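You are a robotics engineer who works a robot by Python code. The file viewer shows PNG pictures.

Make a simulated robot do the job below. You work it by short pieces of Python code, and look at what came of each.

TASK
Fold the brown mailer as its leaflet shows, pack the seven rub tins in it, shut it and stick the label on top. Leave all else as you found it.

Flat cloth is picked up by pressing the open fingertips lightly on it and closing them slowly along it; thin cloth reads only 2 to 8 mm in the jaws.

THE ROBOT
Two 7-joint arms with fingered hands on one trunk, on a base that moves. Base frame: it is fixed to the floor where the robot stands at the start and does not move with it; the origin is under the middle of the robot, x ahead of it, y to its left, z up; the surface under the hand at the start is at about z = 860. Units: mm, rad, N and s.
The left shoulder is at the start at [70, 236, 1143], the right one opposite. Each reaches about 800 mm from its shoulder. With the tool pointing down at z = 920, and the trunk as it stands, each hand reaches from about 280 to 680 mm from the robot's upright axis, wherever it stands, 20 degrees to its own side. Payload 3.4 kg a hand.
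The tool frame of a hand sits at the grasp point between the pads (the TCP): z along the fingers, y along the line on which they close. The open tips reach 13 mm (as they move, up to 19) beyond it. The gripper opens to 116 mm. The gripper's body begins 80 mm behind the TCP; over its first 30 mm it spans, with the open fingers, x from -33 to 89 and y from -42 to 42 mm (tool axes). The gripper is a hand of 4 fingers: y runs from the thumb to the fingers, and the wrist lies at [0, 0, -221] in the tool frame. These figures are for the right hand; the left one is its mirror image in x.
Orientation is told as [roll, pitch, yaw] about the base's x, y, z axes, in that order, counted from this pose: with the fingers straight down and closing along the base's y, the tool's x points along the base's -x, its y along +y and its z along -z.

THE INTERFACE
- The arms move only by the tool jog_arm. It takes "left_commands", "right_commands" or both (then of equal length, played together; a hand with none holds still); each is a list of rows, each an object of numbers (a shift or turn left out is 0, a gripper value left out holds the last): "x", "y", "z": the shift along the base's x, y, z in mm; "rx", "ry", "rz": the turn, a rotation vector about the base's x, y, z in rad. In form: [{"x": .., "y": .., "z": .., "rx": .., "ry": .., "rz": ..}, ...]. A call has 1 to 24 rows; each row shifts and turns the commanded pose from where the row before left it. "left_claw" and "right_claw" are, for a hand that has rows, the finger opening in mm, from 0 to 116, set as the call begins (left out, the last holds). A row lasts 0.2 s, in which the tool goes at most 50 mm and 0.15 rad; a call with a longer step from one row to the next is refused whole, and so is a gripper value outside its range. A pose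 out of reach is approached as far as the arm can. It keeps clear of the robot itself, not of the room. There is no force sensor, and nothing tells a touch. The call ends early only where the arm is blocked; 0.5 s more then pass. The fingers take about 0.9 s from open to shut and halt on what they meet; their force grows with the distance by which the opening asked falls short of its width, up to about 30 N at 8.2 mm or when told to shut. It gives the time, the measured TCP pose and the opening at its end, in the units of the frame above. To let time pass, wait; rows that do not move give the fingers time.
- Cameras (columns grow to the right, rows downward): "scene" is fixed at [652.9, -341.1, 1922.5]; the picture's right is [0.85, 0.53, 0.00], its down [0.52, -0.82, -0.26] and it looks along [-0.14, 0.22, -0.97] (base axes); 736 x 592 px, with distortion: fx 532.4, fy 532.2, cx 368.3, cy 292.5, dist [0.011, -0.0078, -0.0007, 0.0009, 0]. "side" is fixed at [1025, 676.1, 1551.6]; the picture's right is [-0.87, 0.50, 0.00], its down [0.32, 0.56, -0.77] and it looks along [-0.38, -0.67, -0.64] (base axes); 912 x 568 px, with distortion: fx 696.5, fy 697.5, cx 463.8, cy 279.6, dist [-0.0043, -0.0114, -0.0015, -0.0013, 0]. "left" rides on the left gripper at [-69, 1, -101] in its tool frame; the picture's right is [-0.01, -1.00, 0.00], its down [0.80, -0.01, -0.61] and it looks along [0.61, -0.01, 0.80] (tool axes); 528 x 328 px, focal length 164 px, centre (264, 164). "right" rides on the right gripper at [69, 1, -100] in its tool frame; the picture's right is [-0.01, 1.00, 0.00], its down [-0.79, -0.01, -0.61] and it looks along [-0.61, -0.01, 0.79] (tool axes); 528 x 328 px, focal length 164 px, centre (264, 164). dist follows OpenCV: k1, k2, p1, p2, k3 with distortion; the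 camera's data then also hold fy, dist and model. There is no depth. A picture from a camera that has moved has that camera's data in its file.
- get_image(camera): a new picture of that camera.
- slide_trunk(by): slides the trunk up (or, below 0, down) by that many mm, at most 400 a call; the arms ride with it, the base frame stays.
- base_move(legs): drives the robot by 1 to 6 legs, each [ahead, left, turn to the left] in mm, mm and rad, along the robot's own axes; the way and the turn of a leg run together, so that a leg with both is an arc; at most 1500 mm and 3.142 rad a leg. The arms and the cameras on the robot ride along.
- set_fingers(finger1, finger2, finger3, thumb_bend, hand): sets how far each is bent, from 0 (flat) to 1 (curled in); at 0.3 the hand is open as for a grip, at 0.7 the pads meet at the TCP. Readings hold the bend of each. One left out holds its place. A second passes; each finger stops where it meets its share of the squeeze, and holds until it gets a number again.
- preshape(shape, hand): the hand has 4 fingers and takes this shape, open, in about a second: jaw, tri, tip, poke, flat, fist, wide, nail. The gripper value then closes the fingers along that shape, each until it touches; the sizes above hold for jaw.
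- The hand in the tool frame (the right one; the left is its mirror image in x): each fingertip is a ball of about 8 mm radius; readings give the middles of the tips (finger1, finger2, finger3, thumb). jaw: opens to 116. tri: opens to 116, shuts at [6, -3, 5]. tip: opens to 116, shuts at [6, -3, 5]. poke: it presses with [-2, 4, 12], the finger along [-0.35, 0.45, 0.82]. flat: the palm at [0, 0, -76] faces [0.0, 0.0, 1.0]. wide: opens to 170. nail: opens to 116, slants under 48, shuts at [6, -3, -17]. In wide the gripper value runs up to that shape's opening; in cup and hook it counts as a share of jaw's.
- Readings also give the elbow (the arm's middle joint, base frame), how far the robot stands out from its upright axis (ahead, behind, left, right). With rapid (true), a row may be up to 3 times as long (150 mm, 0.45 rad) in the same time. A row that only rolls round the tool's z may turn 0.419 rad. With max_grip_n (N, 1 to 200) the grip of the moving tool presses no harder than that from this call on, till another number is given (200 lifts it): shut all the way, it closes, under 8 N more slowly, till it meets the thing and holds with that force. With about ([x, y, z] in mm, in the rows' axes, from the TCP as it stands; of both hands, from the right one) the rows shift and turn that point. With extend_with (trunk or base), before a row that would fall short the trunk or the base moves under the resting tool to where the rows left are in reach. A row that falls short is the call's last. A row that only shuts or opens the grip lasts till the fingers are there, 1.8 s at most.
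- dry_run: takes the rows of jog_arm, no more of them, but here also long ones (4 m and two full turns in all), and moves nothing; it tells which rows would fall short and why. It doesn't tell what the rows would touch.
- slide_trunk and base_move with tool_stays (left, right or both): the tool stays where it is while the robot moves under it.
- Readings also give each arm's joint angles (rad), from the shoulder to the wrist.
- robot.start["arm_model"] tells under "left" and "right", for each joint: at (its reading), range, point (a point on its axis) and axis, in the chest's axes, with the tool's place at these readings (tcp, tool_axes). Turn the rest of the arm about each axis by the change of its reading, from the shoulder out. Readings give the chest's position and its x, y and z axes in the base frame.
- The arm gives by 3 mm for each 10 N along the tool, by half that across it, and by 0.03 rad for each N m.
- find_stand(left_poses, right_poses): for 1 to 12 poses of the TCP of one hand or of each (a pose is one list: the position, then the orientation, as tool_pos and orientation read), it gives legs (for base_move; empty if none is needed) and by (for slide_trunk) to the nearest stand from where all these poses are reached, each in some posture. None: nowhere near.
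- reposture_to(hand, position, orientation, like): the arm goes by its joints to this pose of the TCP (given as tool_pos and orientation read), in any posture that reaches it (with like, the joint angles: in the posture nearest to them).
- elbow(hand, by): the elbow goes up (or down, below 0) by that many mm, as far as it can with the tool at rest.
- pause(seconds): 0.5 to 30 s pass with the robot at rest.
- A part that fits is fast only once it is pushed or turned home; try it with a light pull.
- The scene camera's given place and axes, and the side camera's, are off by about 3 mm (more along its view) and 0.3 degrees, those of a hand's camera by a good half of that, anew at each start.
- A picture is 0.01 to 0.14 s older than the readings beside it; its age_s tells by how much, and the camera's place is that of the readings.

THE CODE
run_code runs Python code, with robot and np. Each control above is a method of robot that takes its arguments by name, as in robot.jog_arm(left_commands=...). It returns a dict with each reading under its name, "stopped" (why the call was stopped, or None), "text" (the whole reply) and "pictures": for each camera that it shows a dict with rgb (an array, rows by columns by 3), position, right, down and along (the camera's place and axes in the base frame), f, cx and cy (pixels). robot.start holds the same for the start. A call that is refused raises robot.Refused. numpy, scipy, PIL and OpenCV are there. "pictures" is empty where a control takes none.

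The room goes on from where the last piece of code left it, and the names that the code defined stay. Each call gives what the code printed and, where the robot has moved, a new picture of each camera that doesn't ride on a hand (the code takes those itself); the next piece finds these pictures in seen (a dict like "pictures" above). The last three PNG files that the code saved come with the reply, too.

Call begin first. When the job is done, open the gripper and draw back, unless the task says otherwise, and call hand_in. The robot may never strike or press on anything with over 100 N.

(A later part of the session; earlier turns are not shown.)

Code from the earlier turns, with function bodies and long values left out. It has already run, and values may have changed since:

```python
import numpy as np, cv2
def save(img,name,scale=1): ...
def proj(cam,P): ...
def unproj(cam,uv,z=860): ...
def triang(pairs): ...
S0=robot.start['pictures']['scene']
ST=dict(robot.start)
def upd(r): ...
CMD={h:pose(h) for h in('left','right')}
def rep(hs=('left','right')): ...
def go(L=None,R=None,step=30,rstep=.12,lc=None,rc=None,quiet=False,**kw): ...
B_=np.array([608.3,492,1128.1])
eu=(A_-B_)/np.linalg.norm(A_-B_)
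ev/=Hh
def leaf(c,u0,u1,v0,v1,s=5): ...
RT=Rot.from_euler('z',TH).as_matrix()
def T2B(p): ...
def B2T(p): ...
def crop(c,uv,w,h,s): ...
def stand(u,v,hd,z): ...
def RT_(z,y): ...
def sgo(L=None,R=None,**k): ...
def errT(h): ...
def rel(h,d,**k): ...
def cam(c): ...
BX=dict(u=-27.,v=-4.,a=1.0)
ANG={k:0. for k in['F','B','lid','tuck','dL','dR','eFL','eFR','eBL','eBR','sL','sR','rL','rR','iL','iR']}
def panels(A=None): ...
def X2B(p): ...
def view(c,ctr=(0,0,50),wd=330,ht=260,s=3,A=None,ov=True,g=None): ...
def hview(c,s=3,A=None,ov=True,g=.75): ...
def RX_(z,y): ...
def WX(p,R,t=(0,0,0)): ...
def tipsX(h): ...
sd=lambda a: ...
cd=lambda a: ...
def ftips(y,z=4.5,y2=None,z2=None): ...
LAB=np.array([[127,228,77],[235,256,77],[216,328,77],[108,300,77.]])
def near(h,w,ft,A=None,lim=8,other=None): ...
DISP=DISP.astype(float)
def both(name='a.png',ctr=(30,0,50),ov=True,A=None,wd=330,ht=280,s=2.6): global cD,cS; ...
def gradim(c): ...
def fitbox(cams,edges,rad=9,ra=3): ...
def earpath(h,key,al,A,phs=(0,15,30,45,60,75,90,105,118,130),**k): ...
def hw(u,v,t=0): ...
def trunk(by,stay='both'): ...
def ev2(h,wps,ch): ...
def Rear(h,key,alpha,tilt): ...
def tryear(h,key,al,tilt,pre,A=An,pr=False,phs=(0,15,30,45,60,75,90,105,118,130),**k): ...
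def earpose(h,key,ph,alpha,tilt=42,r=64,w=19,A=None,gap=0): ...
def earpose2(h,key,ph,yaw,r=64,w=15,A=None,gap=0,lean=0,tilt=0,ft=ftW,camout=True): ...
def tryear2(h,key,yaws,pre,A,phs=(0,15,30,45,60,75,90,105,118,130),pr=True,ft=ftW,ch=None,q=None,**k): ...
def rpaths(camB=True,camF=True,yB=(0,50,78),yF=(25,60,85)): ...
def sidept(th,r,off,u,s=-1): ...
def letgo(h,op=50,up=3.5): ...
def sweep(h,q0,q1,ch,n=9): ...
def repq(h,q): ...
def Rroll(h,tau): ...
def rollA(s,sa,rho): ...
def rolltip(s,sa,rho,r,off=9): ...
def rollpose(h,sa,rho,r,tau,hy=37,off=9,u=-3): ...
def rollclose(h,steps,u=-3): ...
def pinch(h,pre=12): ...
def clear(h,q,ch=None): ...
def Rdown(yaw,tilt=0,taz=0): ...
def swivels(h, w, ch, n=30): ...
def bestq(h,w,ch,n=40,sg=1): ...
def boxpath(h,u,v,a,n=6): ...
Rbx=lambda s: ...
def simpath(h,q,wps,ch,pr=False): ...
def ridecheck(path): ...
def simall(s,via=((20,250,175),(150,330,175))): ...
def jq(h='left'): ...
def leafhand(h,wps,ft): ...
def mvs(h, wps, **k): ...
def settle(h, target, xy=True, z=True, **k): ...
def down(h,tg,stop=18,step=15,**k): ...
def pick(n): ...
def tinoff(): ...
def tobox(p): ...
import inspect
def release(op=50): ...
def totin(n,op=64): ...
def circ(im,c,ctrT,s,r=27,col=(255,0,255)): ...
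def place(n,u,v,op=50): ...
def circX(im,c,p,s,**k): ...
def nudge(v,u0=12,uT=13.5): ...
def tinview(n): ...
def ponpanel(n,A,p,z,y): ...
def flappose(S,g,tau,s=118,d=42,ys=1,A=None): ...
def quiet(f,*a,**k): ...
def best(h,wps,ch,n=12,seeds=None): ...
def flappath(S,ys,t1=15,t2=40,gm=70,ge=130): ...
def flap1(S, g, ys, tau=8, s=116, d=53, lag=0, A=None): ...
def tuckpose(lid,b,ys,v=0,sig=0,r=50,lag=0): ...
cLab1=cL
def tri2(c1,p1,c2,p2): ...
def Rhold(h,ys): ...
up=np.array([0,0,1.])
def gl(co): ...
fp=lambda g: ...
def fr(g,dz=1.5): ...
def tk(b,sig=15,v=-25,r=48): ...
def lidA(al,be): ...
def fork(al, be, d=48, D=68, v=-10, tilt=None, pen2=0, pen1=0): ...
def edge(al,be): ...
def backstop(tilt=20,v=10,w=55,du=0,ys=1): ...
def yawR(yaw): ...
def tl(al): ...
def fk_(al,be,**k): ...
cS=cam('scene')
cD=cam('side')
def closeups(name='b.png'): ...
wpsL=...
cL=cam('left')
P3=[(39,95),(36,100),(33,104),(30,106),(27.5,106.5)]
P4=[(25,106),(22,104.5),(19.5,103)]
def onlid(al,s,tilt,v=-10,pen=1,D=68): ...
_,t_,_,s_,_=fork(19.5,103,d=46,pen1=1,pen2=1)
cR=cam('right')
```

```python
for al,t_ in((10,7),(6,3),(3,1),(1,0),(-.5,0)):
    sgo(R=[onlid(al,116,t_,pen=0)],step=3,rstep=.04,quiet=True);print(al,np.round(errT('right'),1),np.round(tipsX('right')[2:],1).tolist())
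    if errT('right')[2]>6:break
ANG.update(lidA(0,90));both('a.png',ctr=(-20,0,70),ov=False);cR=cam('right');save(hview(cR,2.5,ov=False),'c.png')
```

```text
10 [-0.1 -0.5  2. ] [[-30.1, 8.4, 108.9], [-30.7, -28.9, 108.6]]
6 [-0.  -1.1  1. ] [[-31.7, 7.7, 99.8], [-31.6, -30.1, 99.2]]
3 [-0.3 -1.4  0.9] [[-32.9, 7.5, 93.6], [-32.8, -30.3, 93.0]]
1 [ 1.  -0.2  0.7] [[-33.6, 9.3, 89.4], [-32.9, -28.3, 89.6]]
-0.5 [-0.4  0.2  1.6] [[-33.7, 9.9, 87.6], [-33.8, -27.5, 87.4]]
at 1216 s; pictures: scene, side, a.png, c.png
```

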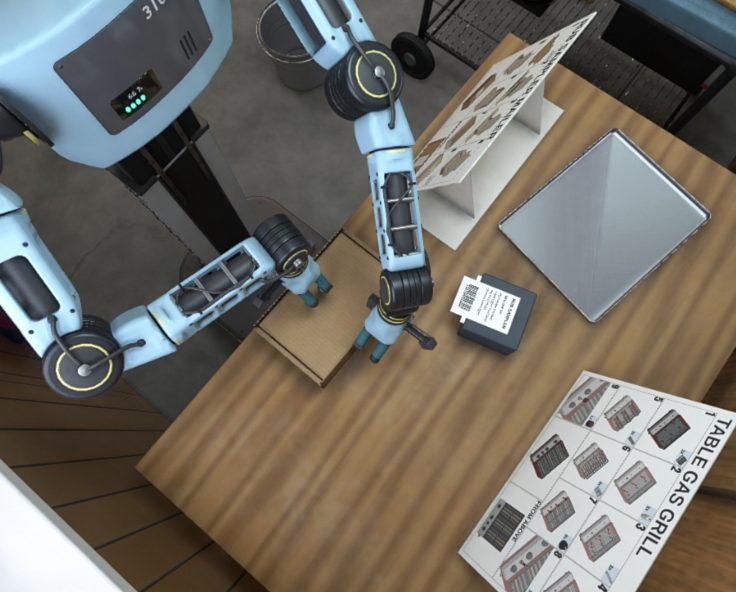

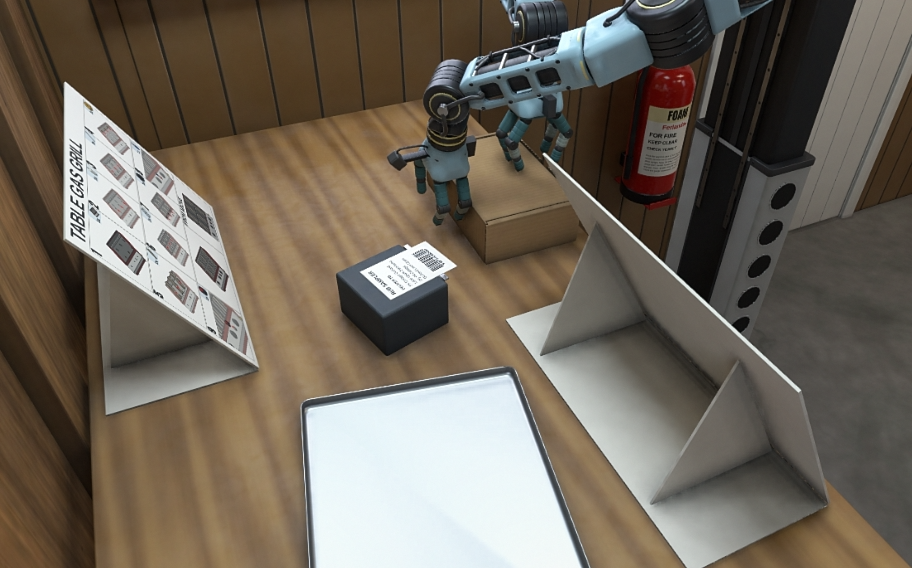

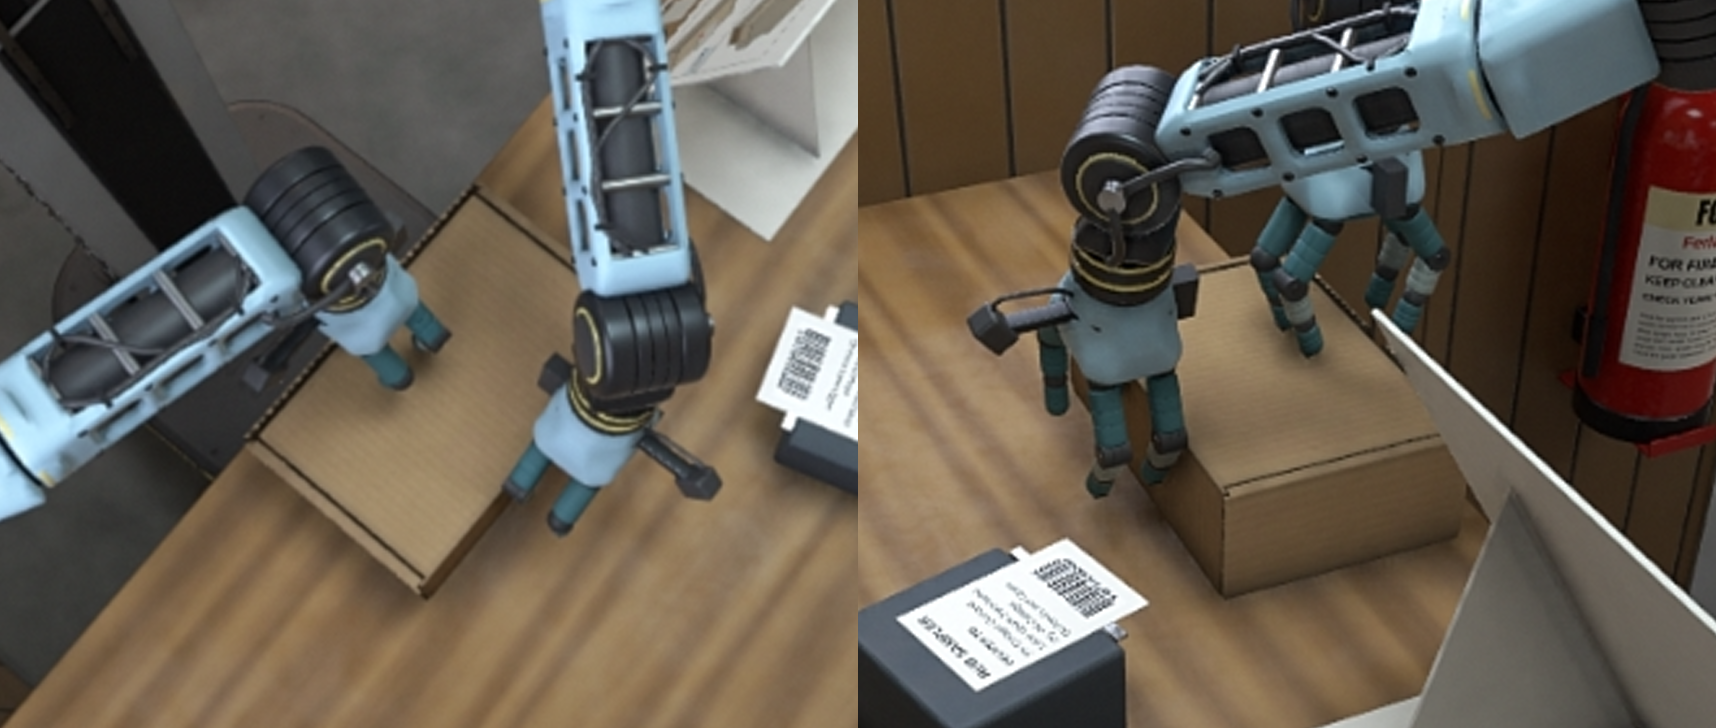

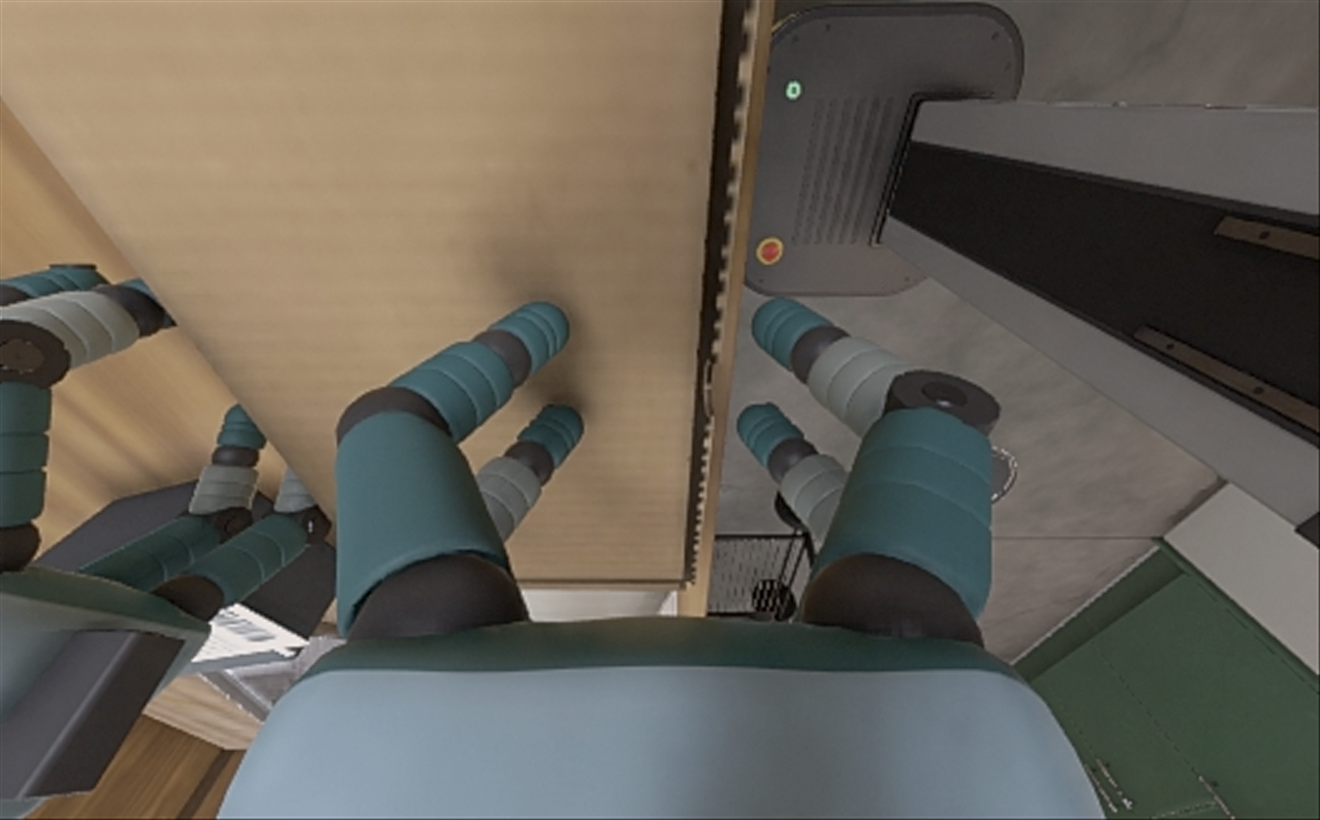

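```python
rel('left',(15,0,0),step=8,quiet=True)
for k_ in range(2):
    rel('right',(0,0,-2),step=2,quiet=True);print(np.round(errT('right'),1),np.round(tipsX('right')[2:],1).tolist())
upd(robot.pause(seconds=.6))
cD1=cam('side');cS1=cam('scene')
rel('right',(0,0,12),step=3,quiet=True);upd(robot.pause(seconds=1))
cD2=cam('side');cR=cam('right');save(hview(cR,2.5,ov=False),'c.png')
save(np.hstack([view(c_,(-20,60,70),170,130,5,ov=False,g=.75) for c_ in(cD1,cD2)]),'a.png')
```

```text
[ 1.  -0.3  1.7] [[-32.3, 9.5, 85.7], [-33.1, -29.1, 86.2]]
[ 2.  -0.8  2.7] [[-31.3, 8.9, 84.7], [-32.2, -30.9, 84.4]]
at 1221 s; pictures: scene, side, c.png, a.png
```

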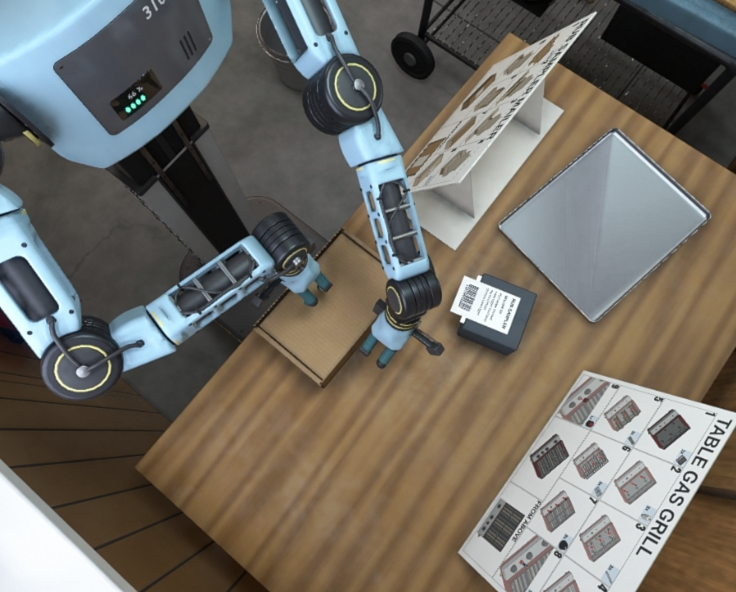

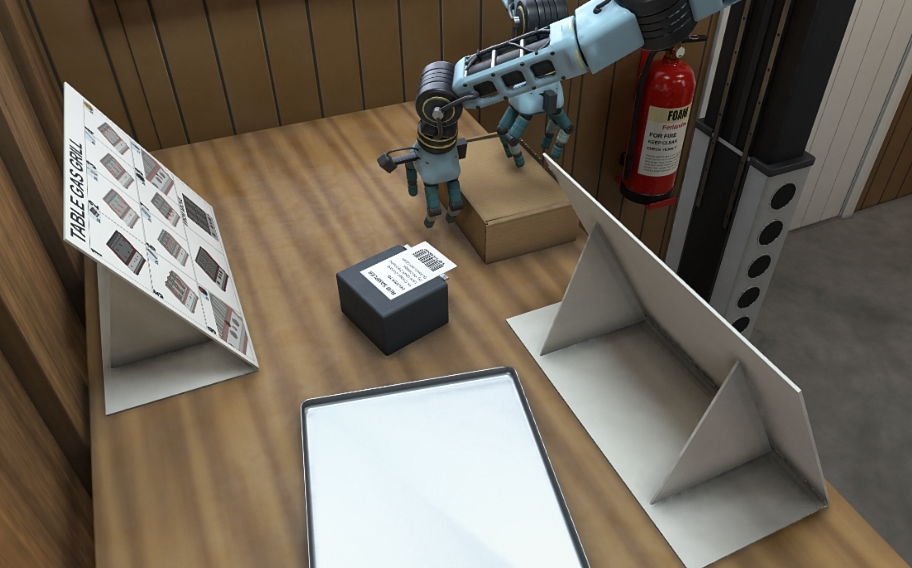

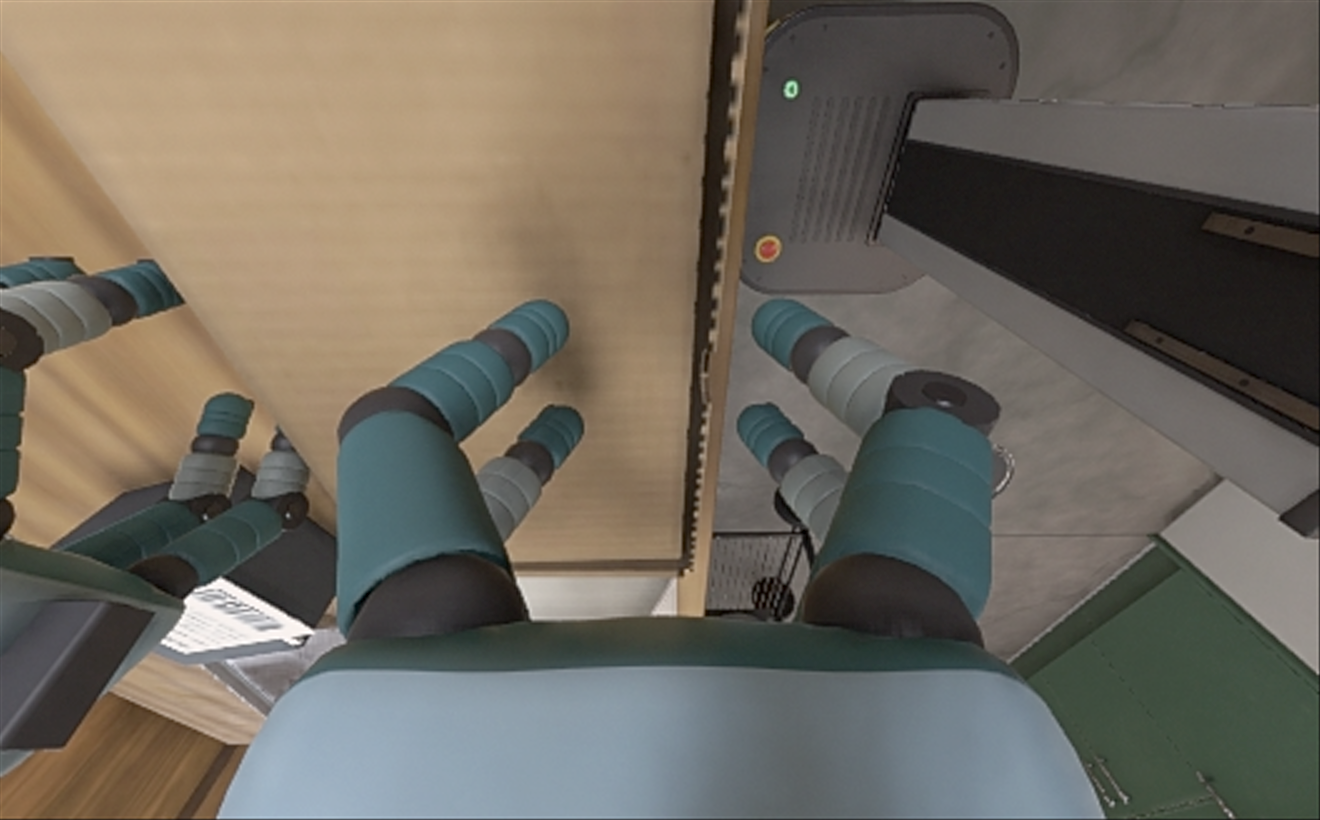

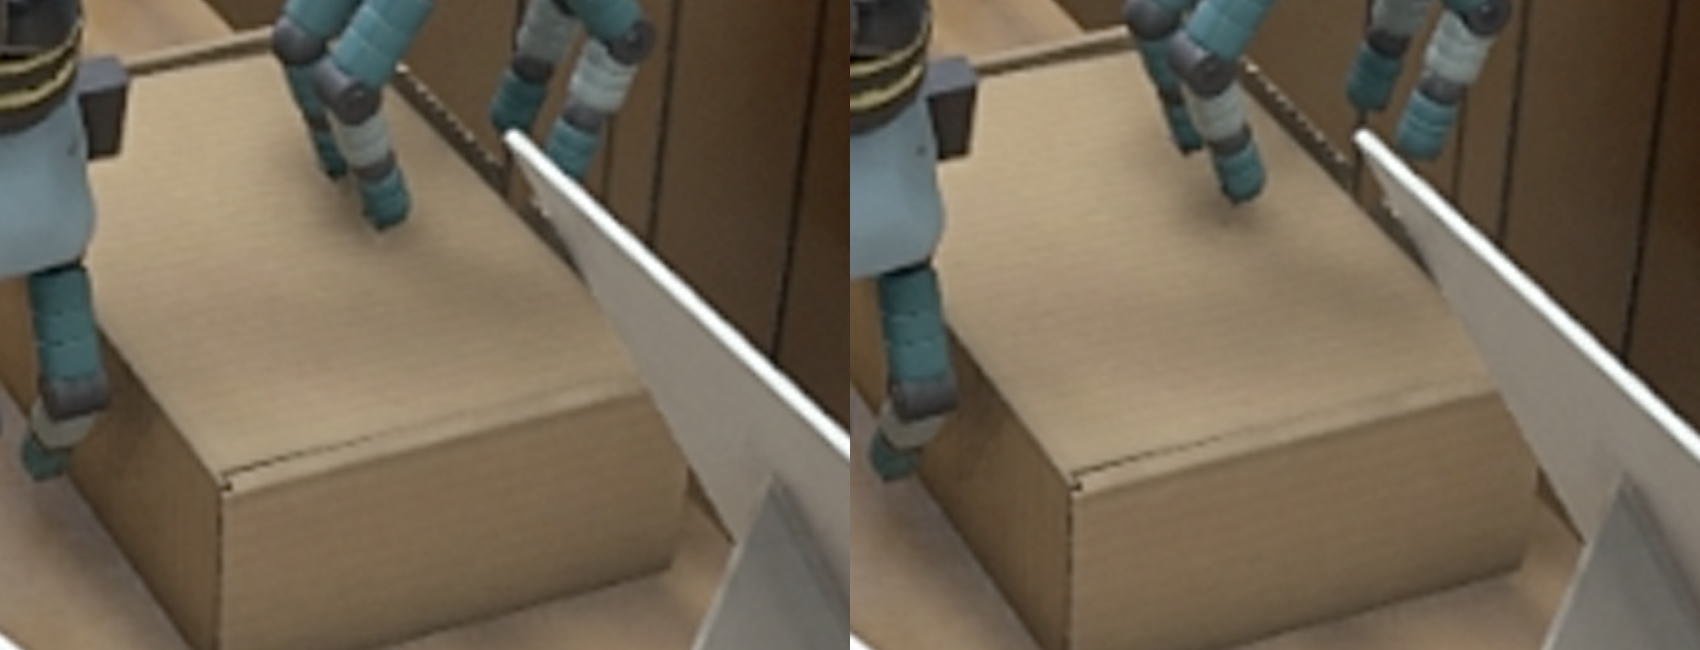

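```python
rep()
ANG.update(lidA(-1,88))
LIDCHK=True
mvs('right',[(CMD['right'][0]+up*50,CMD['right'][1]),WX((-110,-150,170),CMD['right'][1])],step=25)
mvs('left',[backstop(15,v=5,w=130,du=14),WX((110,110,170),yawR(360))],step=25)
rep();print(clear('left',jq('left')),clear('right',jq('right')))
both('a.png',ctr=(40,60,70),ov=False);cL=cam('left');save(hview(cL,2.5,ov=False),'c.png')
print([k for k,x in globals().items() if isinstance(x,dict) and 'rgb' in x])
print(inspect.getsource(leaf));print(LAB,DISP)
```

```text
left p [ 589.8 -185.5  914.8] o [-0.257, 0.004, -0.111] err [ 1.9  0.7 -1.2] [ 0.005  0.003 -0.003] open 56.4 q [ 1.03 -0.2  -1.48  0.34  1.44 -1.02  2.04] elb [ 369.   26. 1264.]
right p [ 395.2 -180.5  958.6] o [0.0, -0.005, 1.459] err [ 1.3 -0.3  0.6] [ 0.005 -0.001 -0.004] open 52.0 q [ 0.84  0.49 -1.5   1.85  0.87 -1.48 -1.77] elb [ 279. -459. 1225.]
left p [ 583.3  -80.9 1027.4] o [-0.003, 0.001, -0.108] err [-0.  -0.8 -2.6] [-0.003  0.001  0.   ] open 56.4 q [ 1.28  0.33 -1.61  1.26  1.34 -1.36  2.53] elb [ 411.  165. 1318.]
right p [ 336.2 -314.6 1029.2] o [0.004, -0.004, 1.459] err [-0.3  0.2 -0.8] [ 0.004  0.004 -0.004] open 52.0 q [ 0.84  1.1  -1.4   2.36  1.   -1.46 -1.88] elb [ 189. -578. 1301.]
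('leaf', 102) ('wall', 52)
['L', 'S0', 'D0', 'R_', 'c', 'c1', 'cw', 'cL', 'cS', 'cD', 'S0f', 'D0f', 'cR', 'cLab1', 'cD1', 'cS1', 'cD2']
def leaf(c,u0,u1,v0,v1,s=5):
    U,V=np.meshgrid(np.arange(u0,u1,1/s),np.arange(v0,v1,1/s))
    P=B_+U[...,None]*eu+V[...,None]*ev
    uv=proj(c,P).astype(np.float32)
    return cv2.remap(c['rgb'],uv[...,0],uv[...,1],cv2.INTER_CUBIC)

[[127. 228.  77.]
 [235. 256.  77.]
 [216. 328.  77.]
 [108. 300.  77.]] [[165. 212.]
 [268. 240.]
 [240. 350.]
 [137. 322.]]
at 1228 s; pictures: scene, side, a.png, c.png
```

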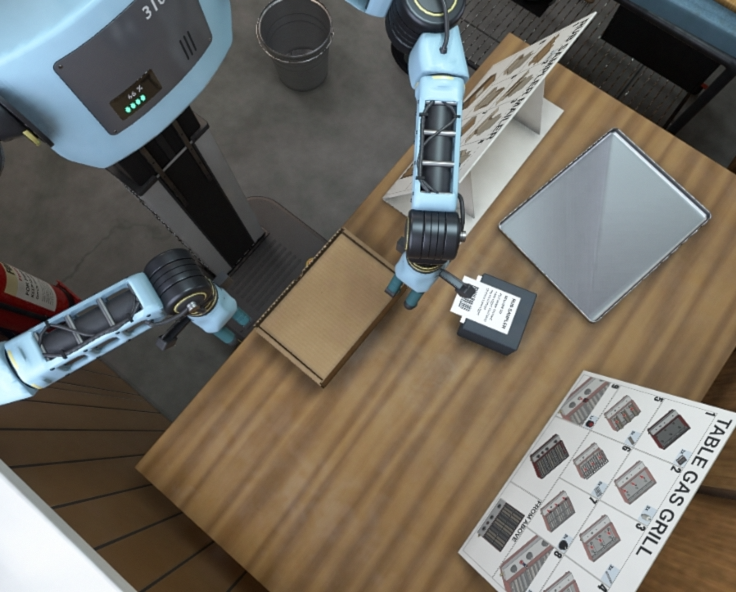

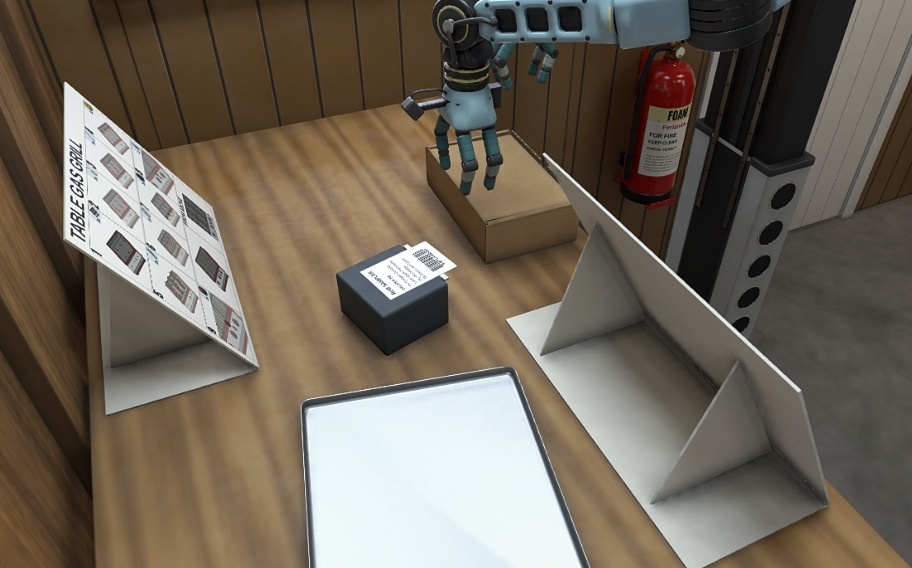

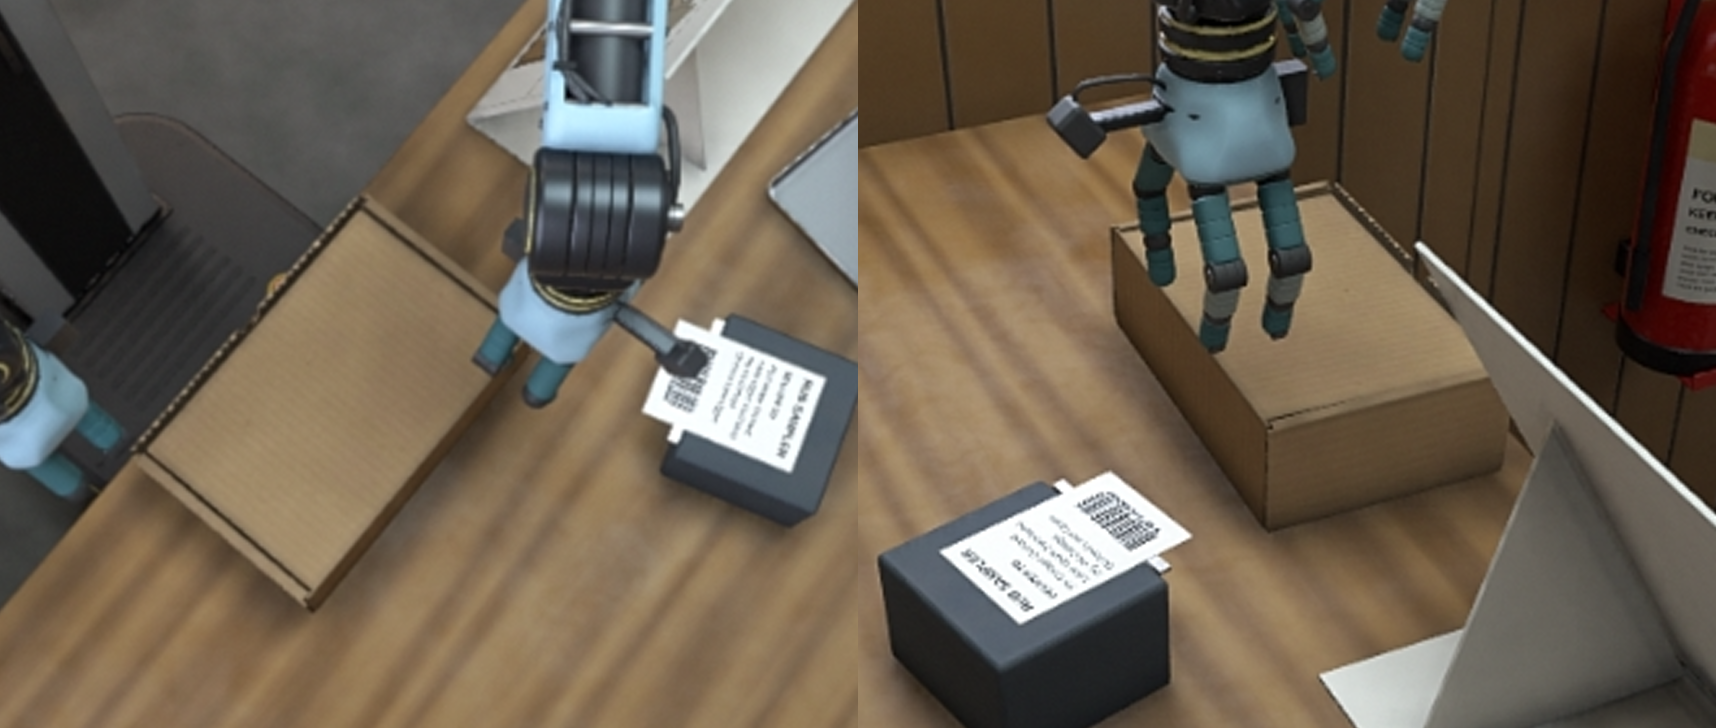

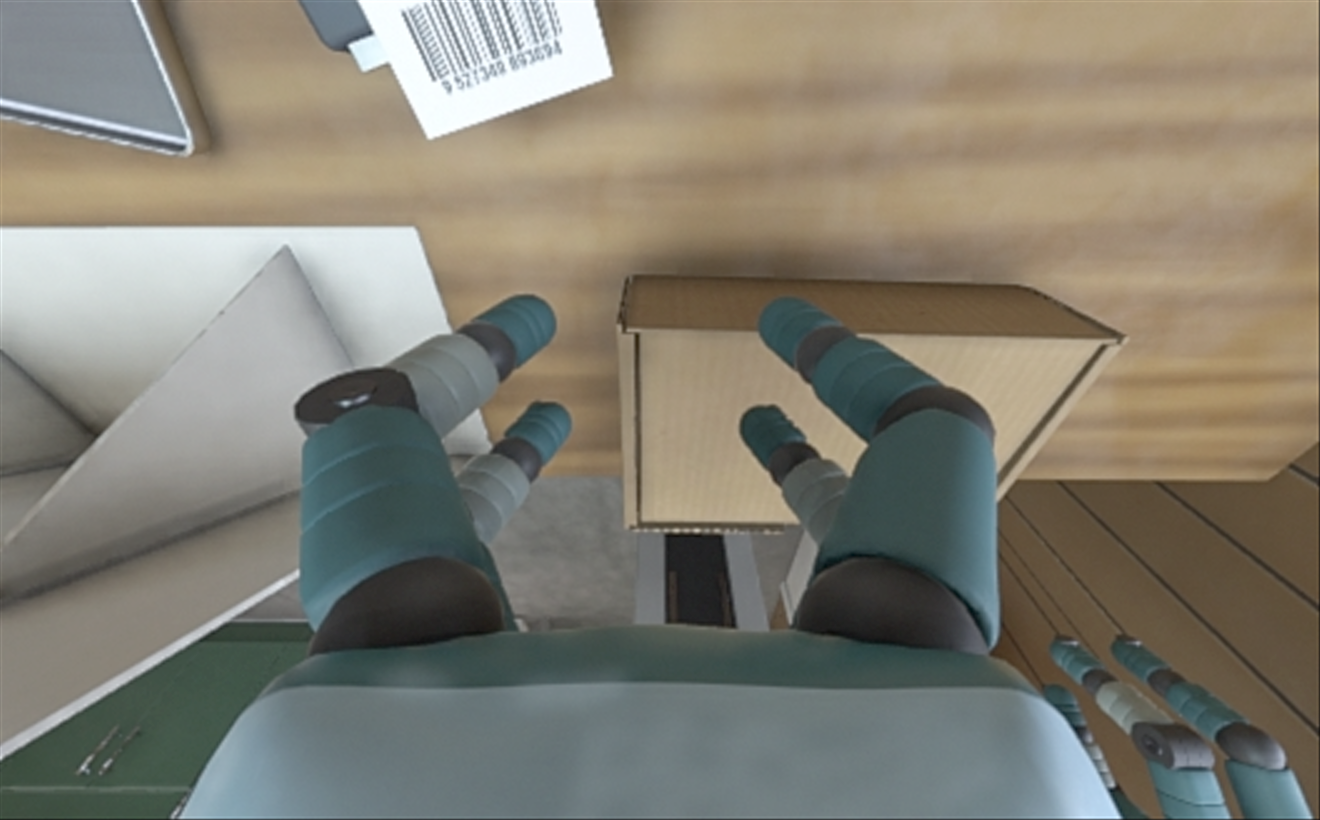

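```python
cLab2=cL
ims=[cv2.resize(globals()[k]['rgb'],(792,492),interpolation=cv2.INTER_CUBIC) for k in('L','c1','cw','R_')]
save(np.vstack([np.hstack(ims[:2]),np.hstack(ims[2:])]),'a.png')
print(np.round(B2T(B_)),np.round(RT.T@eu,2),np.round(RT.T@ev,2))
for k in('L','c1','cw','R_'):print(k,np.round(B2T(globals()[k]['position'])))
import glob,os
print([(f,os.path.getsize(f)//1000) for f in glob.glob('*.png')])
```

```text
[ 17. 777. 268.] [ 0.01 -1.   -0.  ] [-0.51 -0.   -0.86]
L [-14. 243. 285.]
c1 [-16. 101. 268.]
cw [-136.  377.  233.]
R_ [-244. -203.  222.]
[('o3.png', 1118), ('r.png', 977), ('a.png', 1621), ('c.png', 852), ('s.png', 1698), ('o1.png', 1346), ('l.png', 655), ('o2.png', 1465), ('b.png', 1055)]
at 1228 s; pictures: a.png
```

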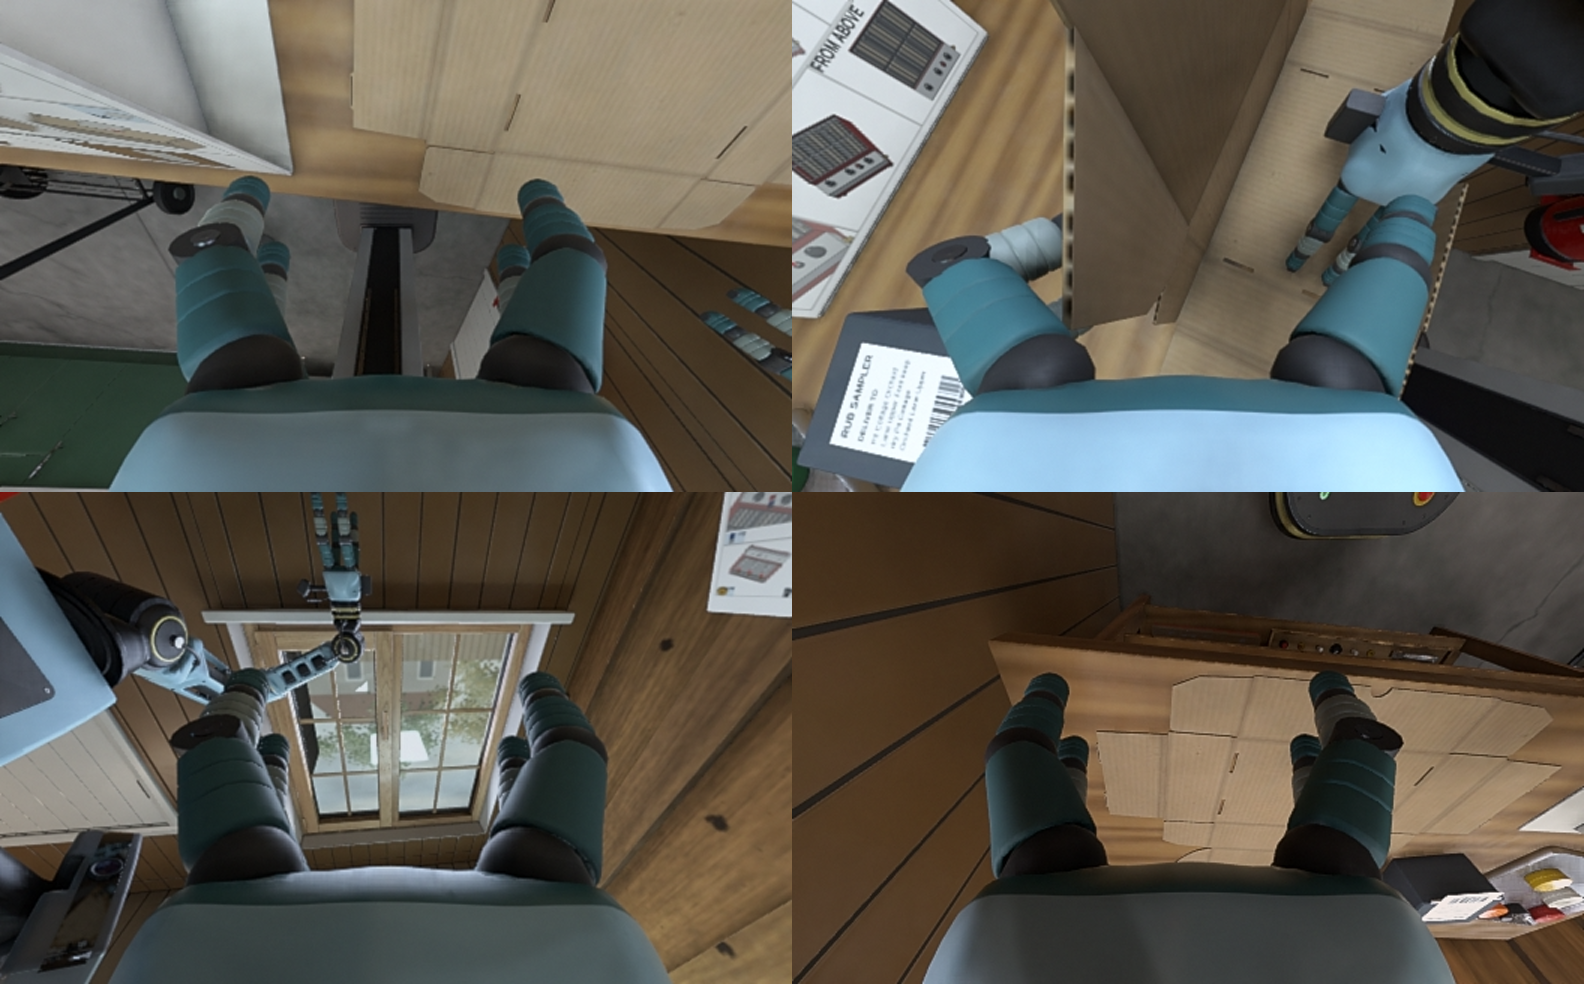

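```python
def zoomT(c,p,wd,ht,s):
    uv=proj(c,T2B(p));return crop(c,uv,wd,ht,s),uv
i1,uv1=zoomT(S0,(170,280,70),110,100,8);i2,uv2=zoomT(cD,(170,280,70),130,118,6.78)
save(np.hstack([i1,cv2.resize(i2,(881,800))]),'a.png');print(uv1,uv2,i1.shape,i2.shape)
for nm,c_,px in(('lab2 a',cLab2,(430,138)),('lab2 b',cLab2,(612,77)),('bar',cLab2,(362,72)),('bar',cLab2,(387,63)),('lab1 b',cLab1,(410,266)),('bar1',cLab1,(316,176)),('bar1',cLab1,(275,166))):
    print(nm,[np.round(B2T(unproj(c_,np.array(px)/2.5,860+w_))[:2],1) for w_ in(74,77,80)])
p_,e_=triang([(cLab2,np.array((612,77))/2.5),(cLab1,np.array((410,266))/2.5)]);print(np.round(B2T(p_),1),e_)
```

```text
[482.69220197 303.06320187] [410.32599824 274.38423442] (800, 880, 3) (800, 881, 3)
lab2 a [array([106.8, 295.1]), array([107. , 293.7]), array([107.2, 292.3])]
lab2 b [array([125.8, 222.4]), array([125.7, 222.1]), array([125.6, 221.8])]
bar [array([126.7, 313.1]), array([126.6, 311.4]), array([126.5, 309.8])]
bar [array([129.3, 303. ]), array([129.1, 301.5]), array([129., 300.])]
lab1 b [array([127.5, 223.3]), array([126.7, 221.4]), array([125.9, 219.5])]
bar1 [array([152.8, 216.1]), array([151.3, 214.4]), array([149.9, 212.7])]
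bar1 [array([160.9, 220.1]), array([159.2, 218.3]), array([157.5, 216.5])]
[126.3 221.9  76.6] [0.8160888345576236, 1.0699670205937357]
at 1228 s; pictures: a.png
```

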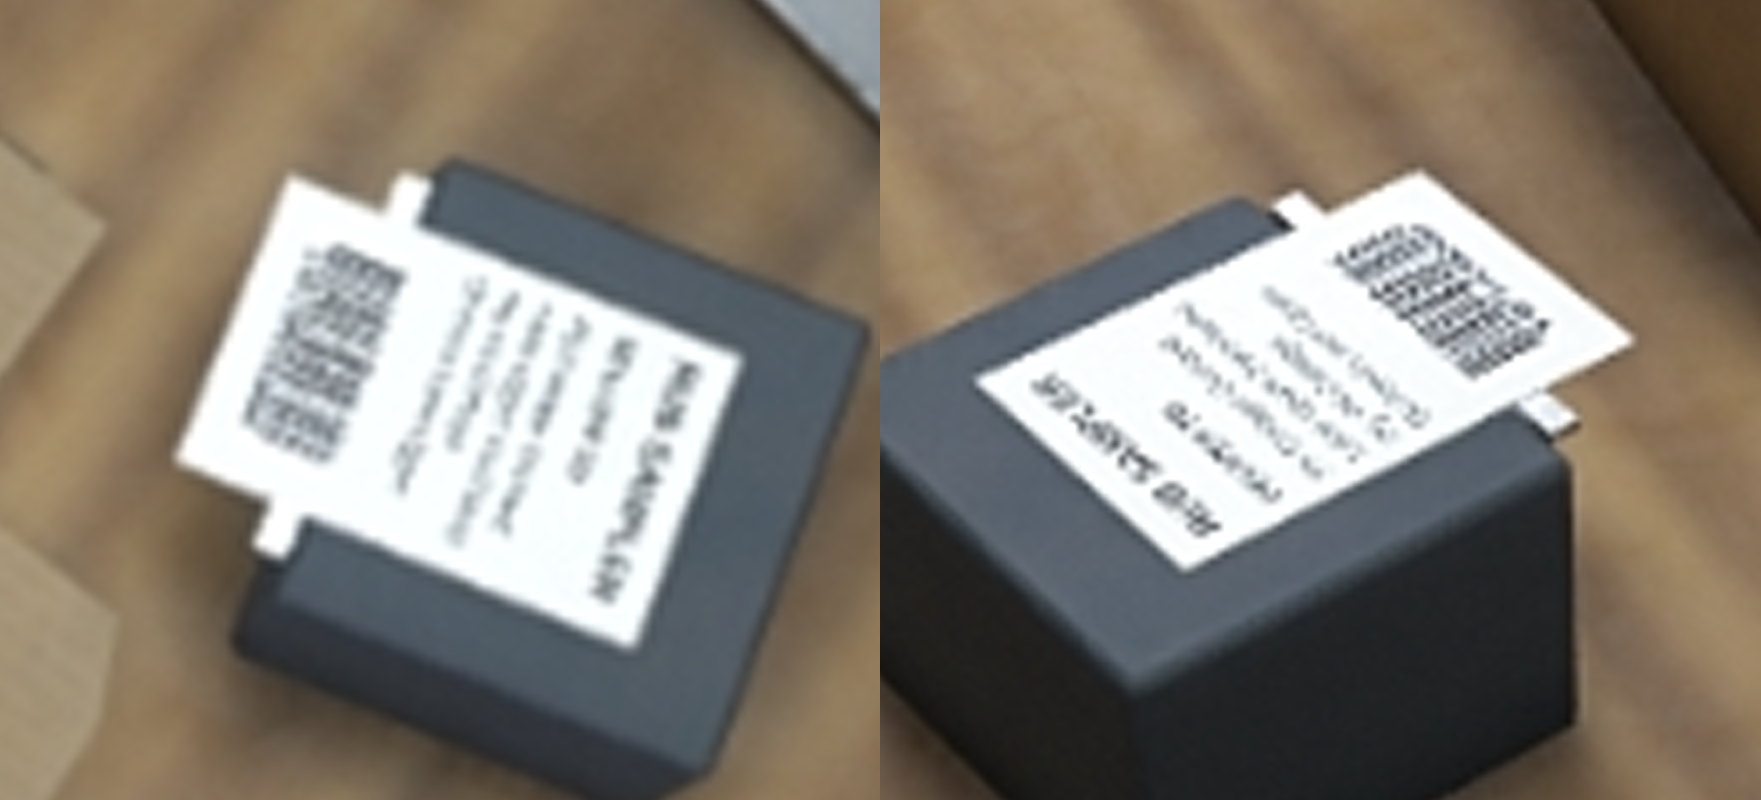

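```python
cS=cam('scene')
pS_=lambda p:uv1+np.array(p)/8-[55,50]
pD_=lambda p:uv2+(np.array(p)-[880,0])/6.78-[65,59]
Sf=dict(cS);Sf['rgb']=S0['rgb']
uv1c=proj(S0,T2B((170,280,70)));print(uv1c,proj(cS,T2B((170,280,70))))
LC={}
for nm,a_,b_ in(('nearL',(291,175),(1635,340)),('nearR',(175,462),(1420,169)),('farR',(637,652),(974,379)),('farL',(746,355),(1186,573)),('barL',(400,172),(1580,418)),('barR',(252,546),(1298,190))):
    p_,e_=triang([(cS,pS_(a_)),(cD,pD_(b_))]);LC[nm]=B2T(p_);print(nm,np.round(B2T(p_),1),np.round(e_,2))
d1=(LC['farL']+LC['farR']-LC['nearL']-LC['nearR'])/2;print('len',np.linalg.norm(d1),'dir',np.degrees(np.arctan2(d1[1],d1[0])),'wid',np.linalg.norm(LC['nearL']-LC['nearR']),'overhang',((LC['barL']+LC['barR']-LC['nearL']-LC['nearR'])/2)@d1/np.linalg.norm(d1))
```

```text
[482.69220197 303.06320187] [485.1144193  302.05509174]
nearL [106.6 296.7  77.5] [0.19 0.22]
nearR [125.9 222.3  76.7] [0.46 0.55]
farR [237.  252.2  76.7] [0.87 1.13]
farL [216.9 327.5  77.3] [0.73 1.  ]
barL [126.6 314.1  76.3] [0.3  0.38]
barR [152.2 217.3  75.6] [0.39 0.47]
len 114.75697234598525 dir 15.339611642352239 wid 76.908913689483 overhang 23.965528932273703
at 1228 s; pictures: none, as the robot has not moved
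```

```python
LAB=np.array([[126,222,77],[236.5,252,77],[216.5,325.5,77],[106.7,295.5,77.]])
LN=np.array([116.4,258.8,77.]);LA=15.2
def Rlab(az,pitch,ys): 
    z=np.array([cd(az)*cd(pitch),sd(az)*cd(pitch),-sd(pitch)]);y=np.array([cd(az)*sd(pitch),sd(az)*sd(pitch),cd(pitch)])
    return RT_(z,ys*y)
def labpick(pitch,ys,back=0,dw=0,inset=12):
    R_=Rlab(LA,pitch,ys);p=LN+np.array([cd(LA),sd(LA),0])*(inset-back)+[0,0,dw]
    return T2B(p)-R_[:,2]*4.5,R_
def labplace(slope,rel_,ys,far=(57,-20),dw=0,Lf=102,top=77.5):
    R_=Rlab(BX['a'],slope+rel_,ys);p=np.array([far[0]-Lf*cd(slope),far[1],top+Lf*sd(slope)+dw])
    return X2B(p)-R_[:,2]*4.5,R_
B0=dict(BX);LIDCHK=False
try:
  BX.update(v=-10)
  for p_ in(8,14): print('pick',p_,near('left',labpick(p_,1),ftips(20),lim=20))
  for sl,rl in((16,0),(14,8),(12,14),(10,20)): print('place',sl,rl,near('left',labplace(sl,rl,1),ftips(7),lim=8))
  for st in[(-472,136,0,1300),(-520,136,0,1220),(-540,136,0,1260)]:
    ch=stand(*st);print(st)
    for ys in(1,-1):
        print('  ys',ys,'cam side',np.round(RT.T@(-Rlab(0,0,ys)[:,0])),best('left',[labpick(12,ys,60,40),labpick(12,ys),labpick(12,ys,60,80),labplace(12,12,ys,dw=60),labplace(12,12,ys)],ch))
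    print('  press',best('right',[WX((45,-20,150),RX_((0,.2,-1),(-1,0,0))),WX((45,-20,88),RX_((0,.2,-1),(-1,0,0)))],ch))
finally: BX.update(B0)
rep()
```

```text
pick 8 ['DISP-tip0 12']
pick 14 ['DISP-tip0 12']
place 16 0 ['F-prox3 -3', 'F-dist3 1', 'lid-dist2 1', 'lid-prox3 4', 'tuck-dist2 1', 'tuck-prox3 4']
place 14 8 ['F-prox3 0', 'F-dist2 1', 'lid-dist3 3', 'lid-prox3 8', 'tuck-dist3 3', 'tuck-prox3 8']
place 12 14 ['F-dist2 -0', 'F-prox2 2', 'lid-dist2 3', 'tuck-dist2 3']
place 10 20 ['F-dist3 -0', 'F-prox3 3', 'lid-dist3 1', 'lid-tip2 5', 'tuck-dist3 1']
(-472, 136, 0, 1300)
  ys 1 cam side [-0. -1.  0.] (0.12, ('disp', 52), [0.74, 0.45, -1.55, 1.71, 2.56, 1.56, -1.35], [0.57, -0.28, -1.74, 1.37, 2.6, 1.72, -1.48])
  ys -1 cam side [0. 1. 0.] (0.13, ('leaf', 43), [0.47, 0.41, -1.24, 1.71, -0.79, -1.42, -1.53], [0.34, -0.26, -1.55, 1.37, -0.81, -1.59, -1.63])
  press (0.41, ('wall', 98), [1.82, 0.83, -2.11, 1.83, -1.35, 1.04, 0.88], [1.69, 0.78, -2.16, 1.75, -1.42, 0.91, 0.87])
(-520, 136, 0, 1220)
  ys 1 cam side [-0. -1.  0.] (0.1, ('disp', 52), [0.78, 0.45, -1.32, 1.77, 2.64, 1.5, -1.59], [0.69, -0.27, -1.56, 1.51, 2.67, 1.75, -1.67])
  ys -1 cam side [0. 1. 0.] (0.1, ('leaf', 43), [1.01, 0.47, -1.57, 1.77, -0.34, -1.57, -1.42], [0.89, -0.28, -1.7, 1.51, -0.23, -1.81, -1.51])
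  press (0.37, ('sill', 59), [1.28, 0.76, -1.16, 1.62, 1.51, -1.64, -2.32], [1.18, 0.76, -1.22, 1.61, 1.43, -1.51, -2.35])
(-540, 136, 0, 1260)
  ys 1 cam side [-0. -1.  0.] (0.13, ('disp', 52), [0.77, 0.4, -1.35, 1.59, -0.54, -1.4, 1.64], [0.66, -0.26, -1.57, 1.37, -0.49, -1.62, 1.54])
  ys -1 cam side [0. 1. 0.] (0.13, ('leaf', 43), [0.97, 0.41, -1.6, 1.59, -0.37, -1.47, -1.34], [0.84, -0.27, -1.72, 1.37, -0.27, -1.68, -1.46])
  press (0.49, ('sill', 71), [1.3, 0.73, -1.29, 1.51, 1.51, -1.51, -2.39], [1.2, 0.71, -1.34, 1.46, 1.45, -1.4, -2.43])
left p [ 583.3  -80.9 1027.4] o [-0.003, 0.001, -0.108] err [-0.  -0.8 -2.6] [-0.003  0.001  0.   ] open 56.4 q [ 1.28  0.33 -1.61  1.26  1.34 -1.36  2.53] elb [ 411.  165. 1318.]
right p [ 336.2 -314.6 1029.2] o [0.004, -0.004, 1.459] err [-0.3  0.2 -0.8] [ 0.004  0.004 -0.004] open 52.0 q [ 0.84  1.1  -1.4   2.36  1.   -1.46 -1.88] elb [ 189. -578. 1301.]
at 1228 s; pictures: none, as the robot has not moved
```

```python
cS=cam('scene');cD=cam('side')
save(cS['rgb'],'a.png');save(cD['rgb'],'b.png')
both('c.png',ctr=(100,80,50),wd=330,ht=280,s=2.6)
```

```text
at 1228 s; pictures: a.png, b.png, c.png
```

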